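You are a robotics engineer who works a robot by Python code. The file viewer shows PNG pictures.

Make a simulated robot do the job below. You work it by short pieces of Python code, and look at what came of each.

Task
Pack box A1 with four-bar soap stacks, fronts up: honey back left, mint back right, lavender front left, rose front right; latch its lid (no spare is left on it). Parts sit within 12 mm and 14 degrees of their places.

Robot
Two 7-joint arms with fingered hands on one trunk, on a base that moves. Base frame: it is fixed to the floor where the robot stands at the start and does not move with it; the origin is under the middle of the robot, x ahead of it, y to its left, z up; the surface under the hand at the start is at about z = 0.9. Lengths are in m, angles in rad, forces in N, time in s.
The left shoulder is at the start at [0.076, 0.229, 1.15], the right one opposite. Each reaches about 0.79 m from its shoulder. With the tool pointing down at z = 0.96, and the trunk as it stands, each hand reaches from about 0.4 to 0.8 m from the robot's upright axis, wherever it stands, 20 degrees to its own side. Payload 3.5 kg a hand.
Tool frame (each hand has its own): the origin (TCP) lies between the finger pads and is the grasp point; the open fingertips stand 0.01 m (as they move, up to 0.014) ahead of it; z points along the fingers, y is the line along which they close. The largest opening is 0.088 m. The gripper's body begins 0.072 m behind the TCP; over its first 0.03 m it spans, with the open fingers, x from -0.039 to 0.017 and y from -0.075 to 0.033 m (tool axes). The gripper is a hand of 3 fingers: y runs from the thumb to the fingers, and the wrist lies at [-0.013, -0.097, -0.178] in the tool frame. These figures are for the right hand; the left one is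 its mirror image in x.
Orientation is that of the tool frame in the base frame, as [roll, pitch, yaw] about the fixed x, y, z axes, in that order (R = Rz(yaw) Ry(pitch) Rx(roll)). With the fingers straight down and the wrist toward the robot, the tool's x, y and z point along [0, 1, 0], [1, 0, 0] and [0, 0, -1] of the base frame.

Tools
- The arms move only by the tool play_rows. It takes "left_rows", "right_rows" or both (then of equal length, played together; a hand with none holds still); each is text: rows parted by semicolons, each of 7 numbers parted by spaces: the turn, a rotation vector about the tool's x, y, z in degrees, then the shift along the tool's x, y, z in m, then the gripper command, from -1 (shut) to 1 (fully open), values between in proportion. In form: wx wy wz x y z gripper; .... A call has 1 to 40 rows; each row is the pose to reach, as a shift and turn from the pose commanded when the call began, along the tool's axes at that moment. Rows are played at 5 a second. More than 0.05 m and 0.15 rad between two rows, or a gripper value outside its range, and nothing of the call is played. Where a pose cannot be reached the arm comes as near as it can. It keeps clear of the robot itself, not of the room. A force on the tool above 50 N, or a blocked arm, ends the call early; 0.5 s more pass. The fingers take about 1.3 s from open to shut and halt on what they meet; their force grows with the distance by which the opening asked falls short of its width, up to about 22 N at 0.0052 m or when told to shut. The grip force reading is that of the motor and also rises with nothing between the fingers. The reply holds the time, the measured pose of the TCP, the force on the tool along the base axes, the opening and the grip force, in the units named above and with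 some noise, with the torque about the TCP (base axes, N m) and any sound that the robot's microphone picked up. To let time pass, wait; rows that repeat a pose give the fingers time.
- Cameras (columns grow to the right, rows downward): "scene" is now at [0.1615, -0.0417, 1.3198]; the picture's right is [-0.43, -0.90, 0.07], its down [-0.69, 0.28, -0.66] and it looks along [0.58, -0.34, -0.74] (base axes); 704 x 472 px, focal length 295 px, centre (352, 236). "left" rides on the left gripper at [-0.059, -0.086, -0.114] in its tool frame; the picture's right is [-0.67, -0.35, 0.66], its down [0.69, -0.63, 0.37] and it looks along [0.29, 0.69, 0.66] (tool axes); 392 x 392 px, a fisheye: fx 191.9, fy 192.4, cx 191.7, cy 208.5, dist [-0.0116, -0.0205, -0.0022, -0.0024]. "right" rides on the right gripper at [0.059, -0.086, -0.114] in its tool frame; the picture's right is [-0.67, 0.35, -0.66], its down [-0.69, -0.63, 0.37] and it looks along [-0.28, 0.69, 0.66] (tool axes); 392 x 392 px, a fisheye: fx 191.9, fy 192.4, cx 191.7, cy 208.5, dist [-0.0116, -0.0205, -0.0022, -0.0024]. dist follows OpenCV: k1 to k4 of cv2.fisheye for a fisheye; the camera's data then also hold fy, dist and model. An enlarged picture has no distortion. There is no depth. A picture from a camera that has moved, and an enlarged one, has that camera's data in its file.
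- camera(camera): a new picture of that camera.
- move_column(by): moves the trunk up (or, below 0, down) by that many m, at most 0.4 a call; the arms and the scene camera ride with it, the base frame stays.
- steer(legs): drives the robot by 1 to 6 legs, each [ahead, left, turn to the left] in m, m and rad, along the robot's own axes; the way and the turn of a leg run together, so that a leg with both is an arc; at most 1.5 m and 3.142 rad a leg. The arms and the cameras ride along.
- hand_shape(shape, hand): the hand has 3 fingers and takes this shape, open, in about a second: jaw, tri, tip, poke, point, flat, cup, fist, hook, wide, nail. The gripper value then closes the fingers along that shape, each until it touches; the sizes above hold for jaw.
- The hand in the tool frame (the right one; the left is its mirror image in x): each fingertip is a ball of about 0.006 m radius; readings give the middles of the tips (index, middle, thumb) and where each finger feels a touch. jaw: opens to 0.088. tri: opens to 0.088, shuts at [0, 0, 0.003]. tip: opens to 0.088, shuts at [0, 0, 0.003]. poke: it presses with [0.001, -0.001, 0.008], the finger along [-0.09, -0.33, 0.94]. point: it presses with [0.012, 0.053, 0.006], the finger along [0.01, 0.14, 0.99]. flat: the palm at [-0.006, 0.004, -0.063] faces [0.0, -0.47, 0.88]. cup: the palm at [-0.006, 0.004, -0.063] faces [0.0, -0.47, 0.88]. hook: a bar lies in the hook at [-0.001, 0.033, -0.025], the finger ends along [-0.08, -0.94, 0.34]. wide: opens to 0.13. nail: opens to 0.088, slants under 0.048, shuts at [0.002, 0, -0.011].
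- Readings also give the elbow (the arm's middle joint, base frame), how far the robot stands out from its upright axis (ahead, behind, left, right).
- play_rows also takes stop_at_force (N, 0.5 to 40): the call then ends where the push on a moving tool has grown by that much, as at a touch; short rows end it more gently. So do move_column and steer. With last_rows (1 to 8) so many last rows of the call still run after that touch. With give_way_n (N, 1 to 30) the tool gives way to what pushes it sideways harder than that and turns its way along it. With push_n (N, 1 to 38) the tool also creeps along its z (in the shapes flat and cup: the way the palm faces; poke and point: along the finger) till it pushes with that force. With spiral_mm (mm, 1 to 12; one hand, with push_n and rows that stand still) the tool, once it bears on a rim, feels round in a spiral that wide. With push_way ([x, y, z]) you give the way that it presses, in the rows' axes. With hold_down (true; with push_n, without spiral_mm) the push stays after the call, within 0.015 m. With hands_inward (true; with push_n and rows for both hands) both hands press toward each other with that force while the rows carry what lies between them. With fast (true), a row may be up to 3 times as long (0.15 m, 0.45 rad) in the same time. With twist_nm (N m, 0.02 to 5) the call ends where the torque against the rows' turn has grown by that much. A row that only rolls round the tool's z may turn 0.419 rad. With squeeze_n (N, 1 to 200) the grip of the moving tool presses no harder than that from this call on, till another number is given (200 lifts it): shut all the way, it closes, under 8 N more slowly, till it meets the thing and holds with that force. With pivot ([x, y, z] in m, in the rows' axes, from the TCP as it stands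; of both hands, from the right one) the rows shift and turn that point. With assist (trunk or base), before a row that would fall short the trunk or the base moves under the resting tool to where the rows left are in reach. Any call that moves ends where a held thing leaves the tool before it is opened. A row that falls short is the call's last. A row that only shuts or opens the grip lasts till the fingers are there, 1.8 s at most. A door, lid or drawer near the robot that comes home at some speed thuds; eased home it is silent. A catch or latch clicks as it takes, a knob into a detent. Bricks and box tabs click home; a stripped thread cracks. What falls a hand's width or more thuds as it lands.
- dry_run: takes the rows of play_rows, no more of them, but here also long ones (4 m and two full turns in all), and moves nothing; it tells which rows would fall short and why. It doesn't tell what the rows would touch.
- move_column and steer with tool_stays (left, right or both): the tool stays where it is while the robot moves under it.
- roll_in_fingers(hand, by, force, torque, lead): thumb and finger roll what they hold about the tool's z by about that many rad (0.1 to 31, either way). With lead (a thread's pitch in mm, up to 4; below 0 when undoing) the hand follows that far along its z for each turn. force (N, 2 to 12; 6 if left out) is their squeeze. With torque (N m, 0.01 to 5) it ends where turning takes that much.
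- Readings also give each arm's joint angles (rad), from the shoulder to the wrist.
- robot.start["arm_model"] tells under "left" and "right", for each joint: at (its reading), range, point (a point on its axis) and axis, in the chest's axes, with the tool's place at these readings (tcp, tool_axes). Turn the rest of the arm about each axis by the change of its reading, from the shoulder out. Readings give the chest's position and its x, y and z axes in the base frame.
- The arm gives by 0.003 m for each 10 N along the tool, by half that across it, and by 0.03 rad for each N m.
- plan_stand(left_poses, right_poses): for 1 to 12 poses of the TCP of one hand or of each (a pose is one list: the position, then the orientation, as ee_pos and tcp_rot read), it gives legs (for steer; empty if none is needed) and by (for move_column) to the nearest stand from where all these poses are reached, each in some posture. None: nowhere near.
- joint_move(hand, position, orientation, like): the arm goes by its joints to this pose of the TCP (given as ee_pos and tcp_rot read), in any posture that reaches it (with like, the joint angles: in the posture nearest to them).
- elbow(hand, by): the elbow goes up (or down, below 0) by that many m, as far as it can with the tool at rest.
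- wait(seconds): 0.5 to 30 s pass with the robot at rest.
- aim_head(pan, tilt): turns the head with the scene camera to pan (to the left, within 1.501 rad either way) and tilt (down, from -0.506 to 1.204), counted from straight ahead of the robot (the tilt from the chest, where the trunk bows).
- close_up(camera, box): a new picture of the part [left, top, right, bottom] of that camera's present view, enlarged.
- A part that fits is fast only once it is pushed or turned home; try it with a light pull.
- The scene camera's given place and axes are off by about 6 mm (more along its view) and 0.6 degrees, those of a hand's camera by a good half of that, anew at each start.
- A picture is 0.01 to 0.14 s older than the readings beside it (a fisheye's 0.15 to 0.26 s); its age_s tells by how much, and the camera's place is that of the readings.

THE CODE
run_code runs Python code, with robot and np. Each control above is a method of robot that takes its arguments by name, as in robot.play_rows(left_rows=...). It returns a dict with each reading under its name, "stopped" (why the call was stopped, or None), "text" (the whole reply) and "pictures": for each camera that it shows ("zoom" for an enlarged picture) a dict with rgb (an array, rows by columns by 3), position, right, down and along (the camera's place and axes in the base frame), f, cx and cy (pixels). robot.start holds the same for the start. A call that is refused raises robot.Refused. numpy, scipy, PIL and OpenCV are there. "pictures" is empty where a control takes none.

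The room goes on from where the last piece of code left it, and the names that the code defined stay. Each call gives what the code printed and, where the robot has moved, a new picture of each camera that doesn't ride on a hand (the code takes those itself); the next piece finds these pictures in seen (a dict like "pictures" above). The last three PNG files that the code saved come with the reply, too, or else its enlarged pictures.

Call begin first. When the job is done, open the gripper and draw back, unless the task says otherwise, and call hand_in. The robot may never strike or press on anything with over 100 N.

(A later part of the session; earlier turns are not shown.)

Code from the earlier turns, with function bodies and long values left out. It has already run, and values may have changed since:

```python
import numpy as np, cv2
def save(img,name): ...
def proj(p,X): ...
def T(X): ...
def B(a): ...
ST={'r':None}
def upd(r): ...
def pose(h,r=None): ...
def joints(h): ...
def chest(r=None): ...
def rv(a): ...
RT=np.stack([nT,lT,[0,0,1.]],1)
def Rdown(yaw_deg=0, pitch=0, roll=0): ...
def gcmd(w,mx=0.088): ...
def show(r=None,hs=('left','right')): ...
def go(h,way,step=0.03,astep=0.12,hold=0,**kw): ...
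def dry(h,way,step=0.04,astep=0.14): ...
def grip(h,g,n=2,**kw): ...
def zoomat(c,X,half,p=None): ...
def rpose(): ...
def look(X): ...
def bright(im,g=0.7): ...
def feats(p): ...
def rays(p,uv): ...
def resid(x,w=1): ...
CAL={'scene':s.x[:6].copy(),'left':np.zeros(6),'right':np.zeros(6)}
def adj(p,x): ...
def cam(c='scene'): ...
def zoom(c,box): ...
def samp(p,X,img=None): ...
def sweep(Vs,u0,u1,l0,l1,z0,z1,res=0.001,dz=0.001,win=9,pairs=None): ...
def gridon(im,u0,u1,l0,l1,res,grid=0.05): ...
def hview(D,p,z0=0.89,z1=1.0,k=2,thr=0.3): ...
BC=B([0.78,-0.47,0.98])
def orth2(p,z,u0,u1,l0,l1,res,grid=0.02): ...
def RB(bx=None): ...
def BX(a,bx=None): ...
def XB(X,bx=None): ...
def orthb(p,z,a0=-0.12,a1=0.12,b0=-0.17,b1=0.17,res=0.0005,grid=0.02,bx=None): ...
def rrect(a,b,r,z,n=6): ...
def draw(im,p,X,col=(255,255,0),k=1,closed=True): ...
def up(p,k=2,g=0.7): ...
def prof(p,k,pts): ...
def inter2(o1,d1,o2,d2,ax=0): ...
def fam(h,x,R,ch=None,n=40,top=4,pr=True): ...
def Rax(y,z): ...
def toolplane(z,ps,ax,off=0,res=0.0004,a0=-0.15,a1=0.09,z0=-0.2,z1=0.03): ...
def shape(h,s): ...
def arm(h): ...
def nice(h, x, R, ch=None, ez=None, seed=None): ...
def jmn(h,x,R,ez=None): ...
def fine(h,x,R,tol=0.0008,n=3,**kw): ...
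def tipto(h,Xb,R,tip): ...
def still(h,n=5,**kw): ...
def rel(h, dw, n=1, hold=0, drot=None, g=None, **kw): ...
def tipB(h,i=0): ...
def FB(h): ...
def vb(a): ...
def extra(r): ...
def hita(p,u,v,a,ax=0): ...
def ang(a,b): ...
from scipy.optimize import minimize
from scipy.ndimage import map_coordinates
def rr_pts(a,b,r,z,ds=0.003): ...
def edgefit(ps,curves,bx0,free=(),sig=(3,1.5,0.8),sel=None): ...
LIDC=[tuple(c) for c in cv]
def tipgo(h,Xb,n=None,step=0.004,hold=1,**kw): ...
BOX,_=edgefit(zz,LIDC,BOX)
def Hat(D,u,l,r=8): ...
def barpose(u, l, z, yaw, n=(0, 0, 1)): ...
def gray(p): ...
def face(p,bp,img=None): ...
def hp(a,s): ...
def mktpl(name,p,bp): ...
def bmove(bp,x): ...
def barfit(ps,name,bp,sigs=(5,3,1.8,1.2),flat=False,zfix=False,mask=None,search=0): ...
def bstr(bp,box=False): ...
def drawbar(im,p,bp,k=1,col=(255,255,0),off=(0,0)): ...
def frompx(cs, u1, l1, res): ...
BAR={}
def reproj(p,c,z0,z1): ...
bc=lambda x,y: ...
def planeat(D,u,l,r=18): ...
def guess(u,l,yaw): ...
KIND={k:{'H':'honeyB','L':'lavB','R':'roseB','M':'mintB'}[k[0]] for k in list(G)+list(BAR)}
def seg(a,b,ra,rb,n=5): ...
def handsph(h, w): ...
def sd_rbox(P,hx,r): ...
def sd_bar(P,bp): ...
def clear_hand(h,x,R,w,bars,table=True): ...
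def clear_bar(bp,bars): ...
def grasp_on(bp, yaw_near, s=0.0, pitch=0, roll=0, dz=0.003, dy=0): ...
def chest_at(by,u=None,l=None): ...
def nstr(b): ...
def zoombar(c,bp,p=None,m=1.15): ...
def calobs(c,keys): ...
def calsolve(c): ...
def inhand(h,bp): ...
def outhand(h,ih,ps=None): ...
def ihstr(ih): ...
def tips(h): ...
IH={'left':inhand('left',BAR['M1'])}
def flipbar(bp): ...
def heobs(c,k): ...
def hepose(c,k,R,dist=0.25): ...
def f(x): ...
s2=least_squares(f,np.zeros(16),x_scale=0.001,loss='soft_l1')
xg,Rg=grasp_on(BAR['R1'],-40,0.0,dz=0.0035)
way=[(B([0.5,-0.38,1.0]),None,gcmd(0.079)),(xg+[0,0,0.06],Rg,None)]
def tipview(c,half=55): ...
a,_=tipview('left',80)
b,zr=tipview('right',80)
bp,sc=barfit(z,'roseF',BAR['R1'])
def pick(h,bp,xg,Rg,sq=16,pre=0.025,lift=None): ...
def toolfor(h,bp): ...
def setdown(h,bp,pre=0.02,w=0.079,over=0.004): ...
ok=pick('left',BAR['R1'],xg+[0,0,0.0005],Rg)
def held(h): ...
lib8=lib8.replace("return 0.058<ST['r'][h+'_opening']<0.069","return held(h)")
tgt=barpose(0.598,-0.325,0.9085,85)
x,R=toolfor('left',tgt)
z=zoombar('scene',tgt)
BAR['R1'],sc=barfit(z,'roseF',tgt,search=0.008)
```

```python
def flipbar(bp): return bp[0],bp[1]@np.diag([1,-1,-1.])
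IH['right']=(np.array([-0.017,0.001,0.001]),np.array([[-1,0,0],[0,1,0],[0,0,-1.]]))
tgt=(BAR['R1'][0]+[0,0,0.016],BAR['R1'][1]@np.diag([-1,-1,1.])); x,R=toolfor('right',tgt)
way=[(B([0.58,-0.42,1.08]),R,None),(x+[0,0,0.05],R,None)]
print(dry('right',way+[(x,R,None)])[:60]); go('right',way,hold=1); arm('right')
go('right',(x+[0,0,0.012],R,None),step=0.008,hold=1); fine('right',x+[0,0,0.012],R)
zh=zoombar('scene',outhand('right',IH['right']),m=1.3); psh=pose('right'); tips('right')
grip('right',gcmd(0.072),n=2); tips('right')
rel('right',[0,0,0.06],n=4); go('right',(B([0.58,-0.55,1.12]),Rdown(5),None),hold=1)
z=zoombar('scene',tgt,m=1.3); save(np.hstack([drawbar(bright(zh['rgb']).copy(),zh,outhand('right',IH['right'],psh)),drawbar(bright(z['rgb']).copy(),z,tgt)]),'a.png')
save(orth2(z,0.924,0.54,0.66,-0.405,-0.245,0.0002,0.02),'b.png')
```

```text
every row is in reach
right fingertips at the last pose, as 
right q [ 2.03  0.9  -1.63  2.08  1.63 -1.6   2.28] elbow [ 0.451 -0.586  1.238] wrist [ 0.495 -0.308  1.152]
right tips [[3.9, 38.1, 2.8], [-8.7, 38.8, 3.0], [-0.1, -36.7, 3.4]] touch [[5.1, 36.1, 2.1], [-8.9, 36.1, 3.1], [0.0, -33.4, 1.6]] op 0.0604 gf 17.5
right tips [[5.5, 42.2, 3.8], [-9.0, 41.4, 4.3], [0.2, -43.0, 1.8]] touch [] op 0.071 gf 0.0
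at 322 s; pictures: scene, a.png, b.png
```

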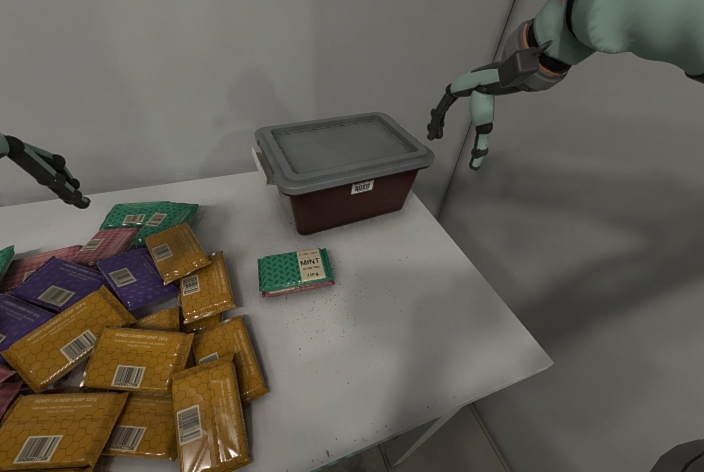

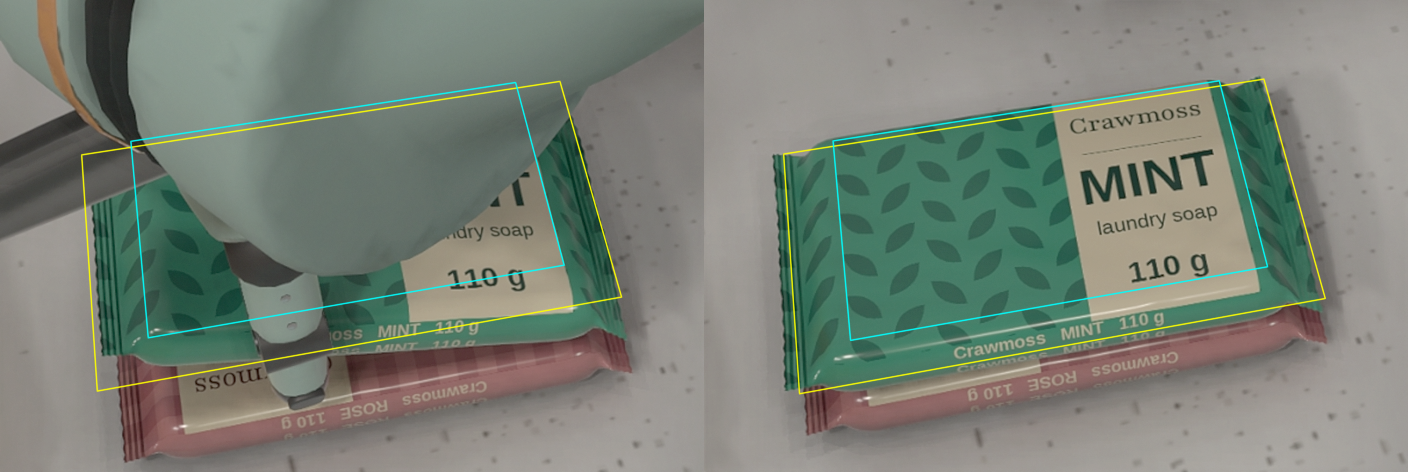

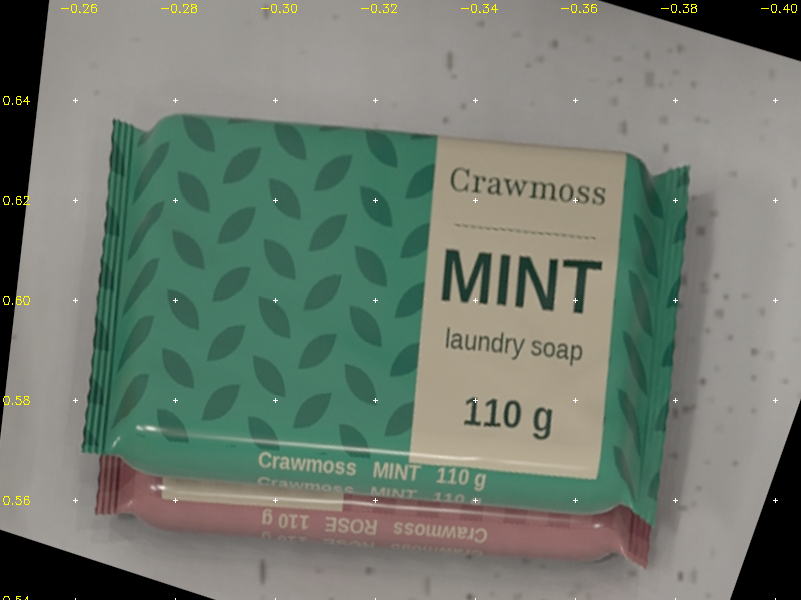

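```python
lab=lambda x,y:(x>0.004)&((y>0.009)|(y<-0.004))
bp,sc=barfit(z,'roseF',tgt,mask=lab,sigs=(4,2.5,1.5),flat=True,zfix=True); print(bstr(bp),sc,frompx([(113,119),(689,167),(657,517),(82,452)],0.66,-0.245,0.0002))
BAR['M1']=bp; KIND['M1']='mintF'; mktpl('mintF',z,bp)
look(BC); p=cam(); zz=zoomat('scene',BC,115,p); BOX,_=edgefit(zz,LIDC,BOX); print(BOX); BOXL=dict(BOX)
Rlid=Rdown(BOX['yaw'],0,-13); xlid=BX([-0.0945,0.002,1.0372])-Rlid[:,2]*0.003
LID_IH=(Rlid.T@(BX([0,0,1.0435])-xlid),Rlid.T@RB())
def lidtool(u,l,z,yaw):
    Rl=RT@rv([0,0,np.radians(yaw)]); R=Rl@LID_IH[1].T; return B([u,l,z])-R@LID_IH[0],R
way=[(xlid+[0,0,0.05],Rlid,gcmd(0.042)),(xlid,None,None),(xlid+[0,0,0.04],None,None),lidtool(0.62,-0.50,1.09,30)+(None,),lidtool(0.50,-0.52,1.06,88)+(None,),lidtool(0.50,-0.52,0.918,90)+(None,)]
print(dry('right',way,step=0.05,astep=0.2)[:300]); print(nstr(nice('right',*lidtool(0.50,-0.52,0.918,90))))
go('right',way[0],hold=2); fine('right',xlid+[0,0,0.018],Rlid); arm('right')
p=cam(); z=zoomat('scene',xlid,50,p); save(up(z),'a.png')
x,R=pose('right'); print(XB(np.array(ST['r']['right_fingertips'])@R.T+x))
```

```text
c [ 0.596  -0.3216  0.924 ] yaw -95.8 n [-0.001  0.     1.   ] [0.95] (array([ 0.5972, -0.3221]), np.float64(-95.60707338695961))
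{'u': np.float64(0.7739), 'l': np.float64(-0.4621), 'yaw': np.float64(4.76)}
right hand would fall short: row 16, 17 (row 16: joint 5 at its end (1 is at the shoulder); short by 0.016 m and 0.175 rad; another posture of the arm reaches the last pose; with assist the robot looks for a place from which the rows are in reach)
right fingertips at the last pose, as now bent (base
[ 0.3   1.09  0.23  1.69  2.73 -2.15 -0.48] elbow [ 0.24 -0.75  0.98] mg 0.13
right q [ 1.87  1.43 -1.46  2.02  1.43 -1.2   1.48] elbow [ 0.357 -0.716  1.223] wrist [ 0.541 -0.491  1.21 ]
[[-0.0681  0.0068  1.0597]
 [-0.0691 -0.0079  1.0589]
 [-0.1224  0.0007  1.047 ]]
at 327 s; pictures: scene, a.png
```

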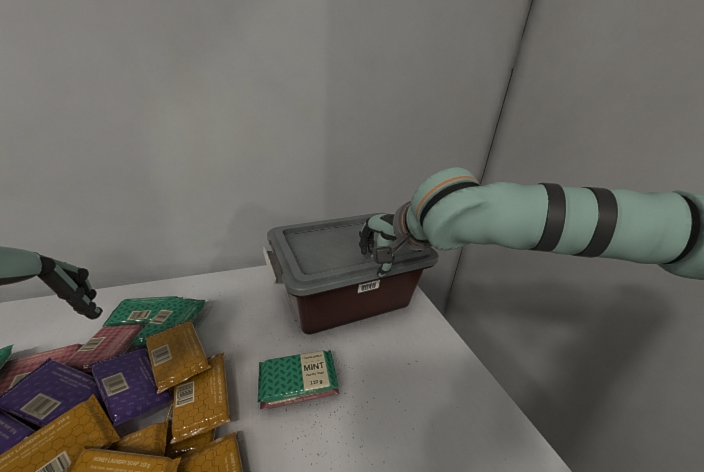

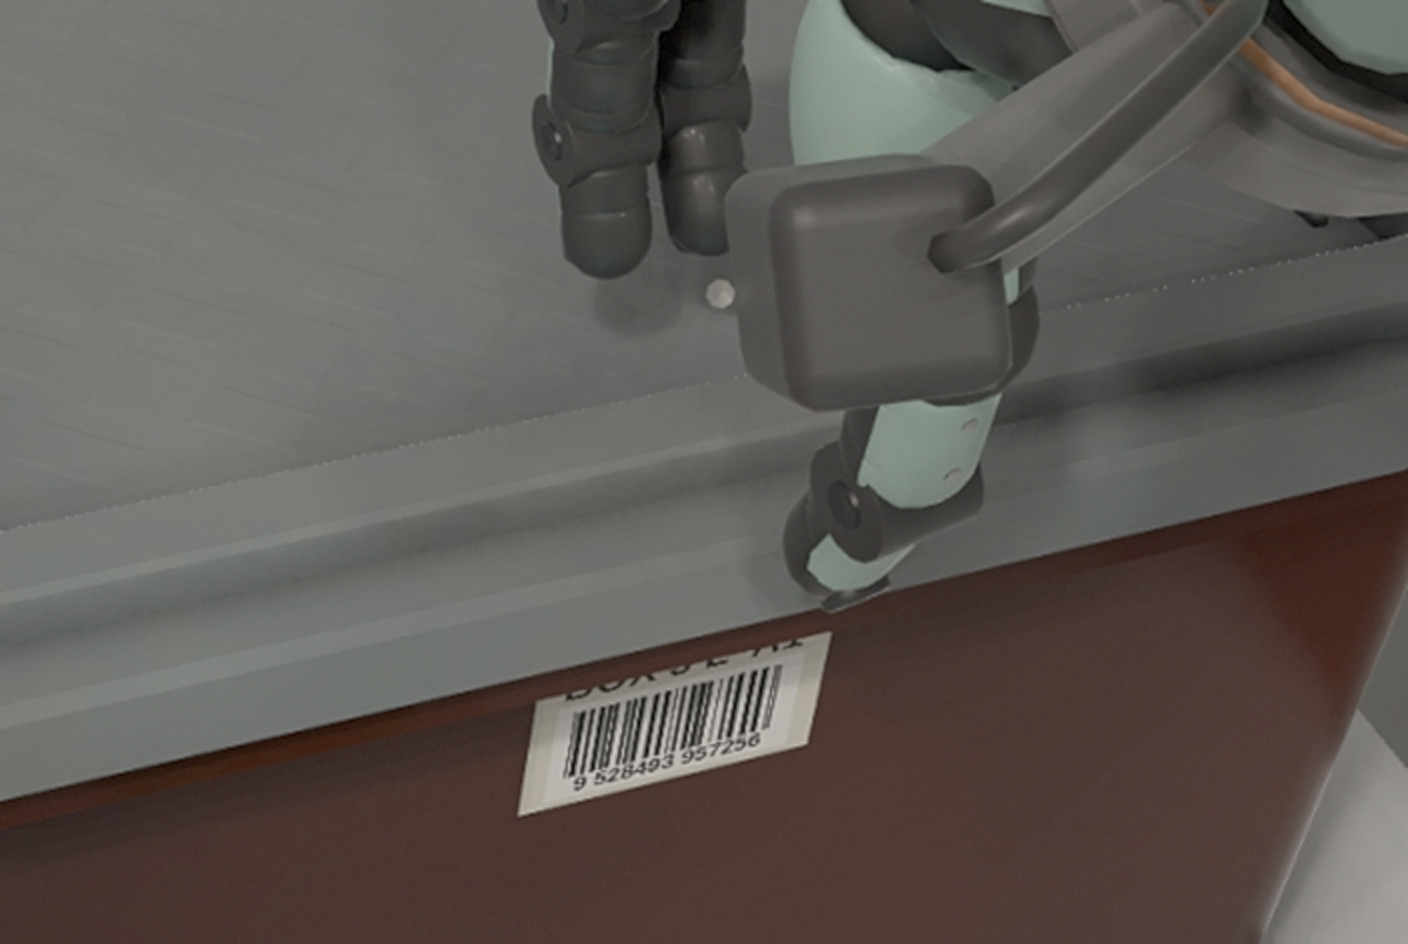

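```python
for by in (0.0,0.1,0.2):
    for yaw in (5,20):
        print(by,yaw,nstr(nice('right',*lidtool(0.50,-0.54,0.918,yaw),ch=chest_at(by),seed=np.array([0.5,1.3,-0.7,2.1,1.5,-1.3,1.3]))))
r=go('right',(xlid-[0,0,0.003],Rlid,None),step=0.002,stop_at_force=2.5)
x,R=pose('right'); print(XB(np.array(ST['r']['right_fingertips'])@R.T+x)); tips('right')
```

```text
0.0 5 None
0.0 20 None
0.1 5 None
0.1 20 [-0.56  1.22  0.05  2.4   0.76 -0.63  0.64] elbow [ 0.05 -0.76  1.14] mg 0.32
0.2 5 [-0.3   1.04 -0.52  2.19  0.07 -0.82  1.31] elbow [ 0.06 -0.74  1.16] mg 0.52
0.2 20 [-0.34  1.12 -0.4   2.08  0.43 -0.43  0.7 ] elbow [ 0.06 -0.75  1.19] mg 0.64
[[-0.066   0.0074  1.0407]
 [-0.067  -0.0073  1.0398]
 [-0.1203  0.0014  1.0284]]
right tips [[5.6, 28.1, 2.7], [-9.1, 27.0, 3.3], [-0.5, -27.6, 2.7]] touch [] op 0.0424 gf 0.0
at 329 s; pictures: scene
```

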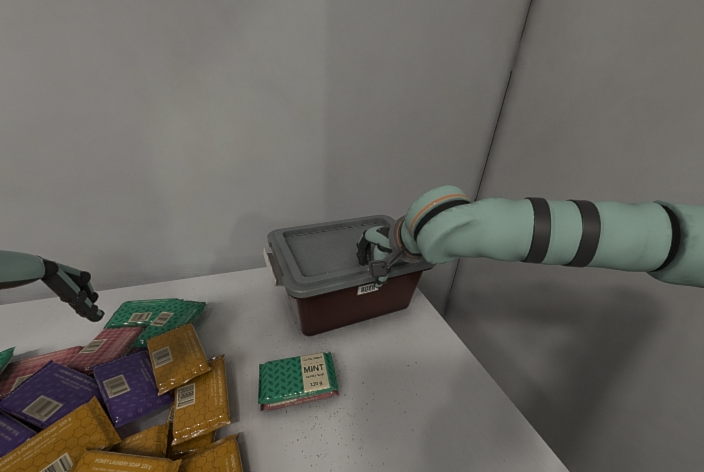

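```python
def tipsB(h): x,R=pose(h); return XB(np.array(ST['r'][h+'_fingertips'])@R.T+x).round(4).tolist()
rel('right',[0,0,-0.005],n=5,stop_at_force=2.5); print(tipsB('right'))
rel('right',vb([-0.001,0,0.0028]),n=1,hold=1); print(tipsB('right'))
grip('right',-1,n=3,squeeze_n=200); tips('right'); print(tipsB('right'),FB('right'))
xl0,Rl0=pose('right')
r=rel('right',[0,0,0.008],n=8,stop_at_force=8); still('right',3); tips('right'); print(tipsB('right'),FB('right'),ST['r']['right_wrist_torque'])
p=cam(); z=zoomat('scene',BC,115,p); save(up(z),'a.png')
```

```text
STOPPED: stopped in row 3 (right hand): the force on the tool changed by as much as was asked; the commanded pose now l
[[-0.0662, 0.0071, 1.0409], [-0.067, -0.0073, 1.0391], [-0.1205, 0.001, 1.0286]]
[[-0.0673, 0.0078, 1.0437], [-0.0681, -0.0071, 1.0431], [-0.1216, 0.0018, 1.0314]]
right tips [[4.5, 15.8, 2.5], [-9.6, 16.5, 3.7], [0.0, -17.0, 1.3]] touch [[4.1, 14.1, 3.1], [-8.9, 13.9, 2.9], [-0.4, -14.5, 3.1]] op 0.0218 gf 22.0
[[-0.0795, 0.0069, 1.0415], [-0.0786, -0.0072, 1.0405], [-0.1118, 0.0025, 1.0355]] [-1.2  0.   1.2]
right tips [[3.7, 16.5, 3.3], [-9.6, 16.5, 3.7], [0.0, -17.0, 1.3]] touch [[3.4, 14.7, 2.4], [-8.8, 13.6, 3.0], [-0.5, -14.7, 2.6]] op 0.0218 gf 22.3
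[[-0.0774, 0.003, 1.0502], [-0.0773, -0.0103, 1.0498], [-0.1105, -0.0007, 1.0448]] [ 0.2  0.5 -1.7] [0.04, 0.12, -0.02]
at 335 s; pictures: scene, a.png
```

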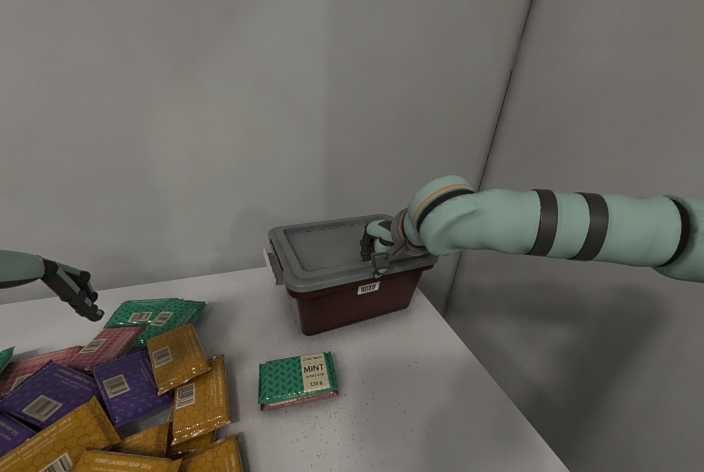

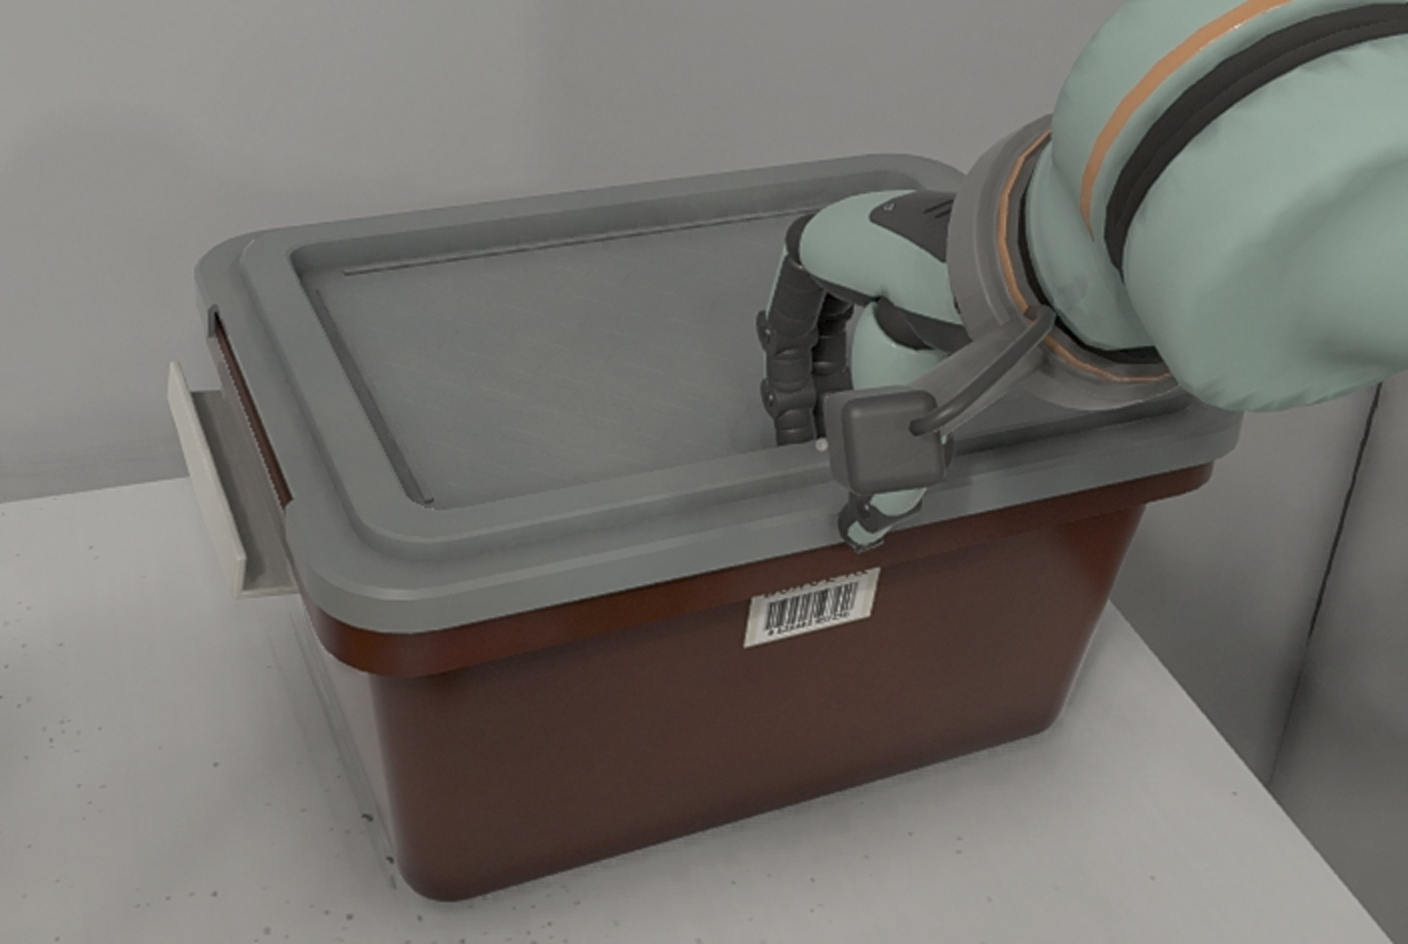

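```python
r=rel('right',[0,0,0.025],n=8,hold=2); tips('right'); print(tipsB('right'),FB('right'),ST['r']['right_wrist_torque'])
p=cam(); z=zoomat('scene',BC+[0,0,0.03],115,p)
def lidfit(p,c0,R0,sig=(5,3,1.5)):
    x=np.zeros(6)
    for sg in sig:
        G=cv2.GaussianBlur(bright(p['rgb']).astype(np.float32).mean(2),(0,0),sg)
        PN=[rr_pts(k[0],k[1],k[2],0) for k in LIDC]; P=np.vstack([a for a,b in PN]); N=np.vstack([b for a,b in PN])
        def cost(x):
            R=R0@rv(x[3:]/120); c=c0+x[:3]/1000; e=0.0004*max(1,sg*0.7)
            u1=proj(p,(P+N*e)@R.T+c)-0.5; u0=proj(p,(P-N*e)@R.T+c)-0.5
            d=map_coordinates(G,u1.T[::-1],order=1,mode='nearest')-map_coordinates(G,u0.T[::-1],order=1,mode='nearest')
            return -np.sqrt(np.minimum(np.abs(d),12)+0.1).mean()+1e-4*(x[:3]**2).sum()
        x=minimize(cost,x,method='Nelder-Mead',options=dict(initial_simplex=np.vstack([x,x+np.eye(6)*sg*0.6]),xatol=0.05,fatol=1e-4,maxfev=1500)).x
    return c0+x[:3]/1000,R0@rv(x[3:]/120)
def drawlid(z,lp,k=2):
    im=up(z,k)
    for c in LIDC: draw(im,z,rrect(c[0],c[1],c[2],0)@lp[1].T+lp[0],k=k)
    return im
LID_IH=(Rl0.T@(BX([0,0,1.0435])-xl0),Rl0.T@RB())
lp=outhand('right',LID_IH); save(drawlid(z,lp),'a.png')
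```

```text
right tips [[3.7, 16.5, 3.3], [-9.6, 16.5, 3.7], [0.0, -17.0, 1.3]] touch [[4.5, 14.5, 3.0], [-8.9, 13.7, 3.2], [0.2, -15.4, 3.4]] op 0.0217 gf 21.6
[[-0.0775, 0.0036, 1.0735], [-0.0774, -0.0097, 1.073], [-0.1106, -0.0, 1.0679]] [-0.6 -0.1 -1.6] [0.06, 0.06, -0.02]
at 337 s; pictures: scene, a.png
```

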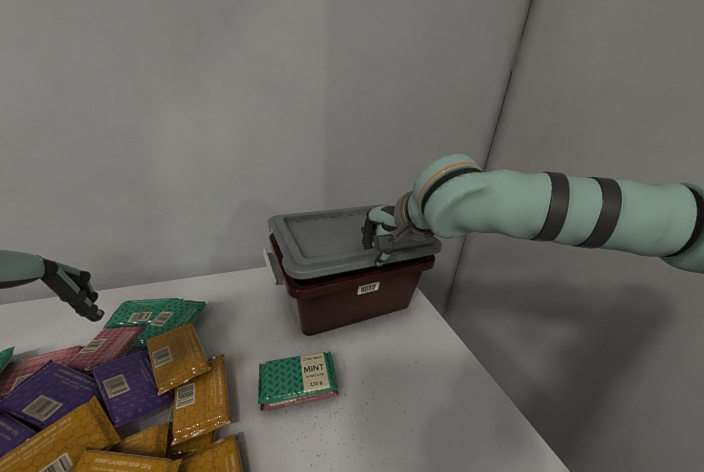

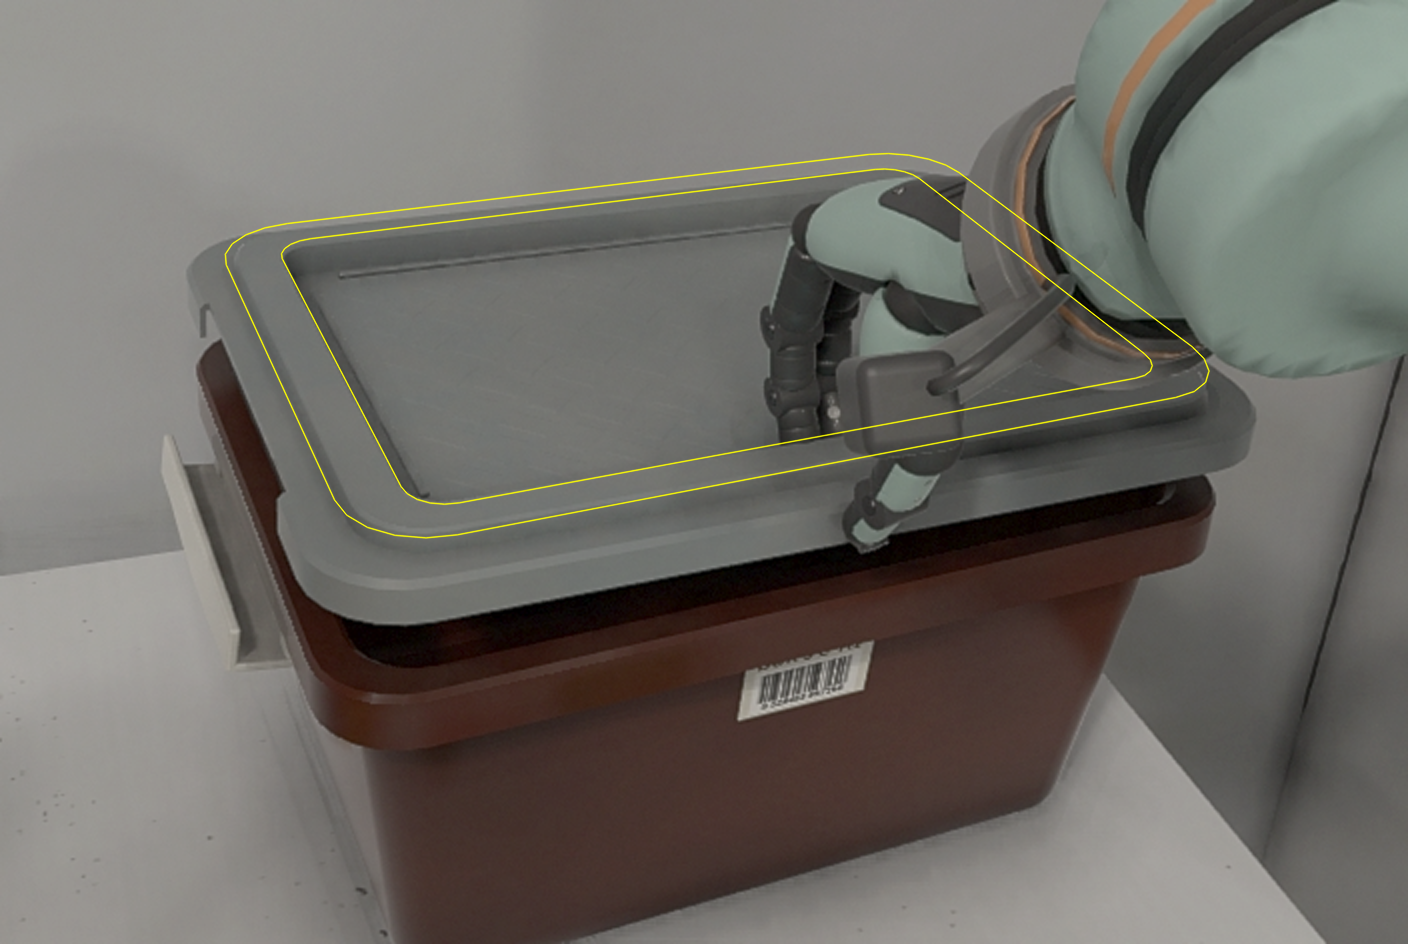

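```python
way=[lidtool(0.76,-0.465,1.09,5)+(None,),lidtool(0.62,-0.53,1.09,12)+(None,)]
print(dry('right',way)[:60]); go('right',way,step=0.012,astep=0.05,hold=1); arm('right'); tips('right')
r=upd(robot.move_column(by=0.2,tool_stays='right')); extra(r); arm('right'); tips('right')
way=[lidtool(0.485,-0.555,1.08,12)+(None,),lidtool(0.485,-0.555,0.925,12)+(None,)]
print(dry('right',way)[:300])
look(B([0.55,-0.5,0.98]))
```

```text
every row is in reach
right fingertips at the last pose, as 
right q [ 1.9   2.07 -1.37  2.44  1.76 -1.07  1.06] elbow [ 0.174 -0.769  1.218] wrist [ 0.393 -0.582  1.242]
right tips [[5.4, 15.7, 2.2], [-9.6, 16.5, 3.7], [-1.0, -17.7, 2.0]] touch [[4.7, 12.8, 3.2], [-9.5, 14.1, 3.1], [-0.4, -14.8, 3.3]] op 0.0207 gf 21.5
right q [ 1.35  1.64 -1.78  2.3   0.52 -0.72  1.71] elbow [ 0.227 -0.767  1.391] wrist [ 0.393 -0.583  1.242]
right tips [[5.4, 15.7, 2.2], [-9.6, 16.5, 3.7], [-0.1, -17.8, 2.2]] touch [[5.0, 15.3, 2.8], [-9.0, 14.1, 3.1], [0.2, -15.1, 2.6]] op 0.0203 gf 22.2
right hand would fall short: row 4, 6, 7, 8 (row 4: joint 1, 4 at its end (1 is at the shoulder); short by 0.008 m and 0.0 rad; another posture of the arm reaches the last pose; with assist the robot looks for a place from which the rows are in reach)
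right fingertips at the last pose, as now bent (
at 346 s; pictures: scene
```

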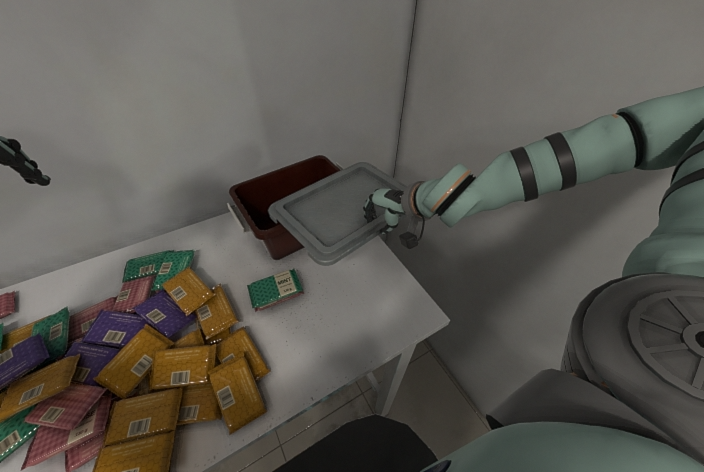

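```python
r=upd(robot.elbow(hand='right',by=-0.12)); extra(r); arm('right'); tips('right')
way=[lidtool(0.525,-0.555,1.075,12)+(None,),lidtool(0.515,-0.555,1.0,12)+(None,),lidtool(0.485,-0.555,0.96,12)+(None,),lidtool(0.485,-0.555,0.92,12)+(None,)]
print(dry('right',way,step=0.02)[:300])
```

```text
right q [ 0.27  1.42 -0.47  2.27  0.94 -0.99  1.17] elbow [ 0.182 -0.781  1.272] wrist [ 0.394 -0.585  1.24 ]
right tips [[5.4, 15.7, 2.2], [-9.6, 16.5, 3.7], [-0.1, -17.8, 2.2]] touch [[4.7, 13.8, 2.8], [-9.0, 13.9, 2.8], [0.0, -15.1, 2.6]] op 0.0203 gf 22.5
every row is in reach
right fingertips at the last pose, as now bent (base frame): [[0.157, -0.676, 0.919], [0.155, -0.69, 0.919], [0.123, -0.675, 0.912]]
at 348 s; pictures: scene
```

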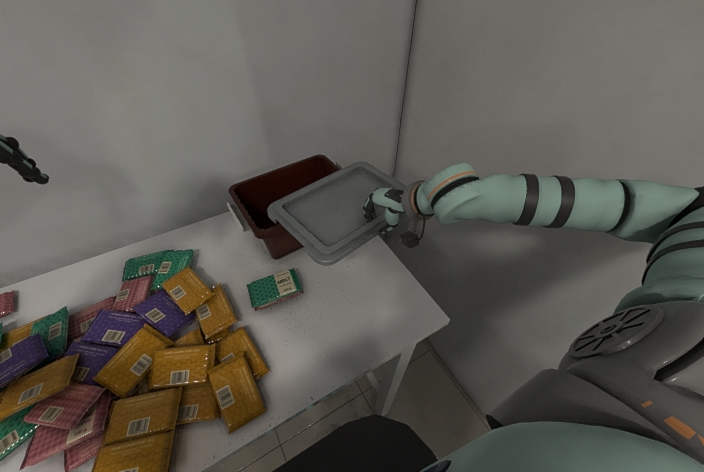

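```python
go('right',way[:3],step=0.01,astep=0.05,hold=1); arm('right'); tips('right')
look(B([0.5,-0.5,0.92])); p=cam(); z=zoomat('scene',B([0.52,-0.52,0.94]),150,p); save(drawlid(z,outhand('right',LID_IH)),'a.png')
```

```text
right q [-0.46  1.27 -0.33  2.32  0.21 -0.66  1.22] elbow [ 0.053 -0.772  1.228] wrist [ 0.26  -0.611  1.112]
right tips [[5.4, 15.7, 2.2], [-9.6, 16.5, 3.7], [-0.1, -17.8, 2.2]] touch [[5.5, 13.9, 2.4], [-9.8, 14.7, 3.5], [-0.7, -15.3, 3.4]] op 0.0203 gf 22.0
at 354 s; pictures: scene, a.png
```

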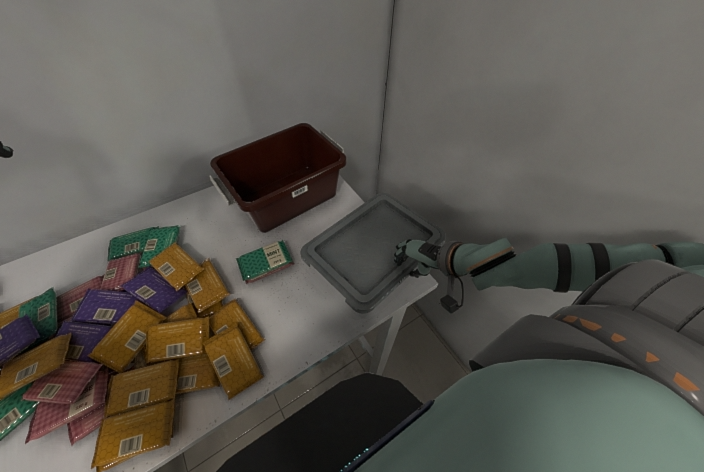

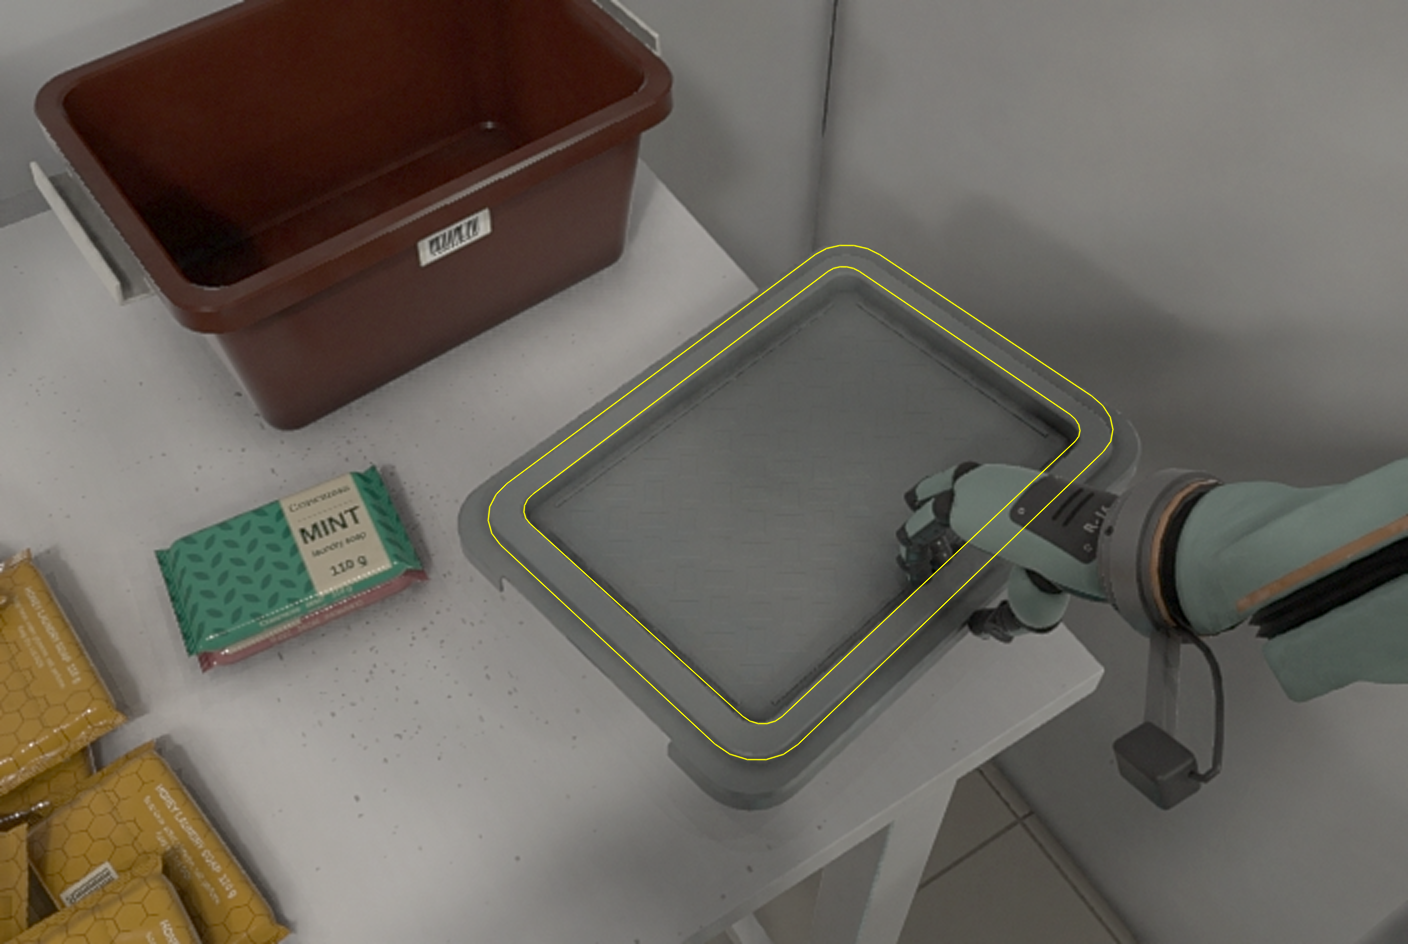

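```python
x,R=lidtool(0.48,-0.548,0.935,12); go('right',(x,R,None),step=0.008,hold=1)
rel('right',[0,0,-0.025],n=18,stop_at_force=4); x,R=pose('right'); print(T(x),T(np.array(ST['r']['right_fingertips'])@R.T+x)); show(hs=['right'])
LIDPARK=(x.copy(),R.copy(),joints('right'))
grip('right',gcmd(0.042),n=2)
rel('right',[0,0,0.05],n=5)
way=[(B([0.44,-0.57,1.02]),None,None),(B([0.54,-0.58,1.12]),Rdown(10),None)]
print(dry('right',way,step=0.02)[:100]); go('right',way,step=0.02,hold=1); arm('right')
look(B([0.62,-0.5,0.92])); p=cam(); zO1=zoomat('scene',BC,90,p); save(up(zO1,2,0.5),'a.png')
```

```text
STOPPED: stopped in row 15 (right hand): the force on the tool changed by as much as was asked; the commanded pose now 
[ 0.3884 -0.5629  0.9154] [[ 0.4028 -0.5544  0.9169]
 [ 0.4067 -0.5685  0.916 ]
 [ 0.3719 -0.5663  0.9092]]
r T [ 0.3884 -0.5629  0.9154] y [0.954 0.194 0.229] z [ 0.224  0.047 -0.974] F [ 0.1 -1.1 -0.1] op 0.0209 gf 21.8
every row is in reach
right fingertips at the last pose, as now bent (base frame): [[0.302, -0.744, 
right q [ 0.53  1.48 -0.53  2.1   1.46 -1.2   1.  ] elbow [ 0.211 -0.776  1.304] wrist [ 0.445 -0.605  1.299]
at 366 s; pictures: scene, a.png
```

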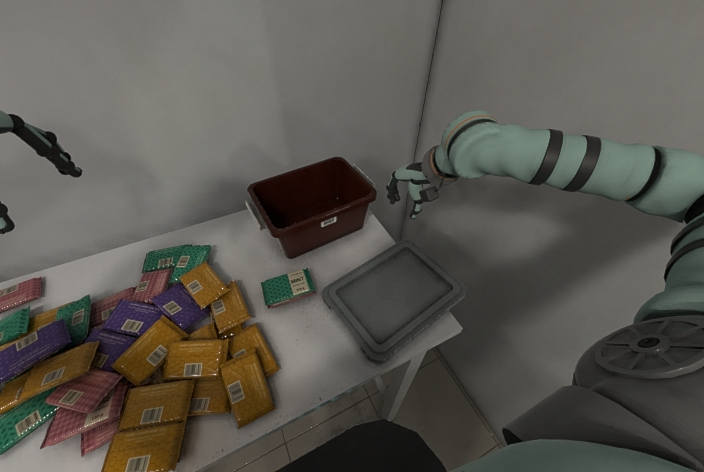

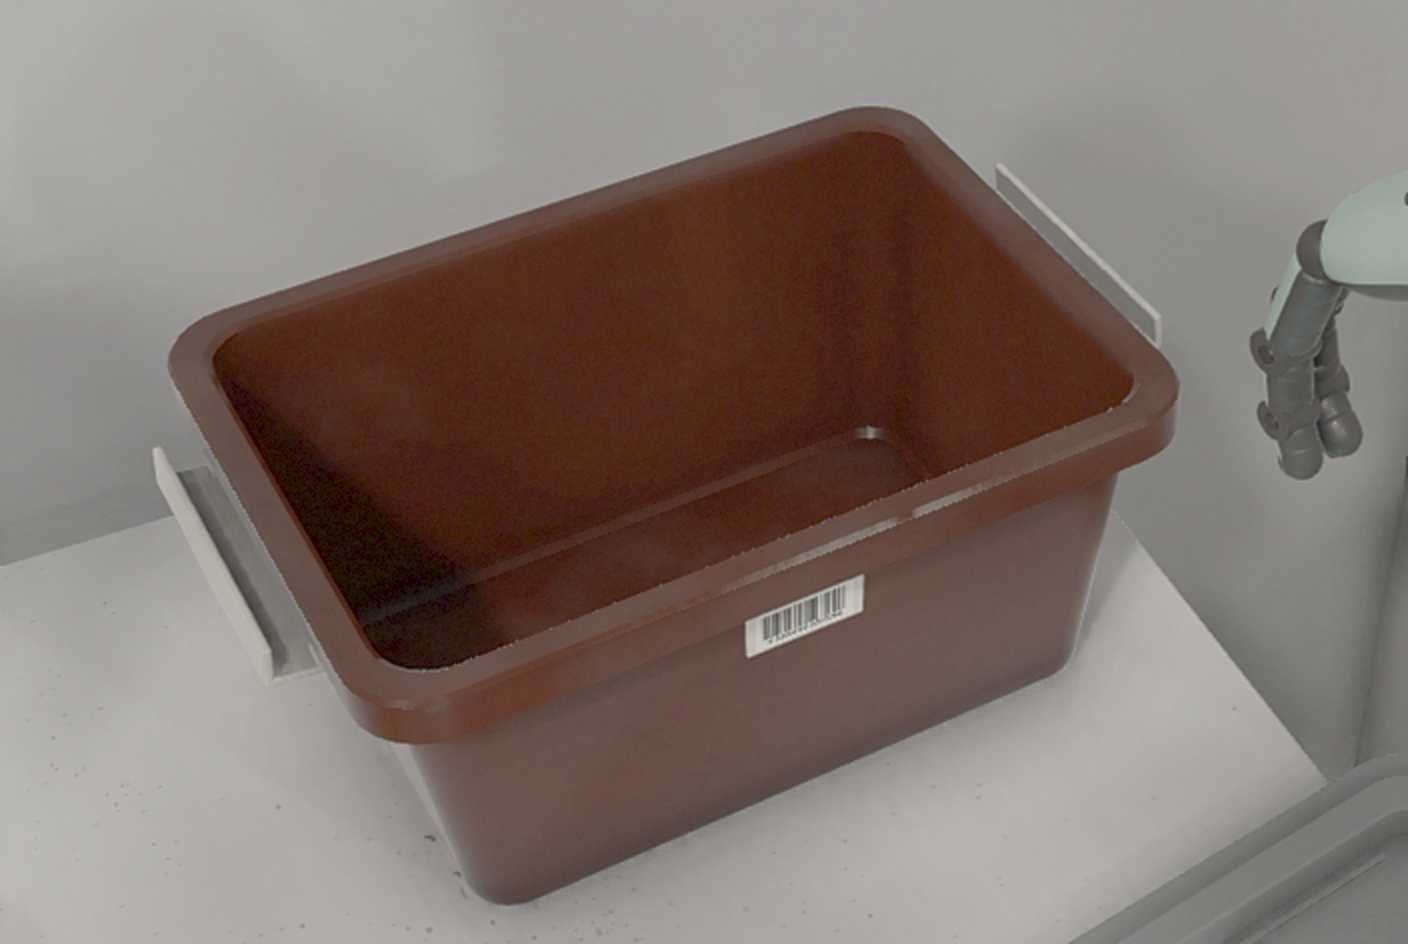

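```python
go('right',(B([0.62,-0.60,1.18]),Rdown(10),None))
go('left',(B([0.58,0.02,1.25]),Rdown(-25),None))
r=upd(robot.move_column(by=-0.2,tool_stays='both')); extra(r); arm('right'); arm('left'); print(T(chest()[0]))
look(BC); p=cam(); zO2=zoomat('scene',BC,110,p)
b,cv=edgefit([zO1,zO2],[(0.093,0.131,0.02,1.035),(0.103,0.141,0.03,1.034)],BOX,free=[(0,0),(0,1),(0,3),(1,0),(1,1),(1,3)]); print(b,cv)
RL=Rdown(BOX['yaw'],0,22); xL=BX([0.03,-0.06,1.10])
print(dry('right',(xL,RL,None))[:100]); go('right',(xL,RL,None),hold=3); arm('right')
rr=cam('right'); zr=zoomat('right',BX([0,0,0.93]),125,rr)
im=up(zr,2,0.45)
save(np.hstack([im,up(rr,2,0.45)]),'a.png')
im=up(zO2,2,0.55)
for c in cv: draw(im,zO2,BX(rrect(*c),b),k=2)
save(im,'b.png')
```

```text
right q [ 1.46  1.51 -0.53  1.65  2.21 -1.96  1.01] elbow [ 0.326 -0.743  1.193] wrist [ 0.527 -0.627  1.364]
left q [ 1.96  1.49 -0.92  1.67  2.47 -1.94  0.96] elbow [0.323 0.222 1.253] wrist [0.494 0.077 1.429]
[ 0.1295 -0.2479  1.1141]
{'u': np.float64(0.7783), 'l': np.float64(-0.4617), 'yaw': np.float64(4.65)} [[0.0987 0.1334 0.02   1.0363]
 [0.1047 0.1447 0.03   1.0332]]
right hand would fall short: row 6 (row 6: the arm is stretched; short by 0.033 m and 0.052 rad; no 
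right hand out of reach, approached as far as the arm can: row 7 (row 7: the arm is stretched; short by 0.006 m and 0.017 rad)
right q [ 1.93  0.65 -0.83  0.26  1.81 -1.98  0.56] elbow [ 0.473 -0.523  1.221] wrist [ 0.747 -0.547  1.311]
at 376 s; pictures: scene, a.png, b.png
```

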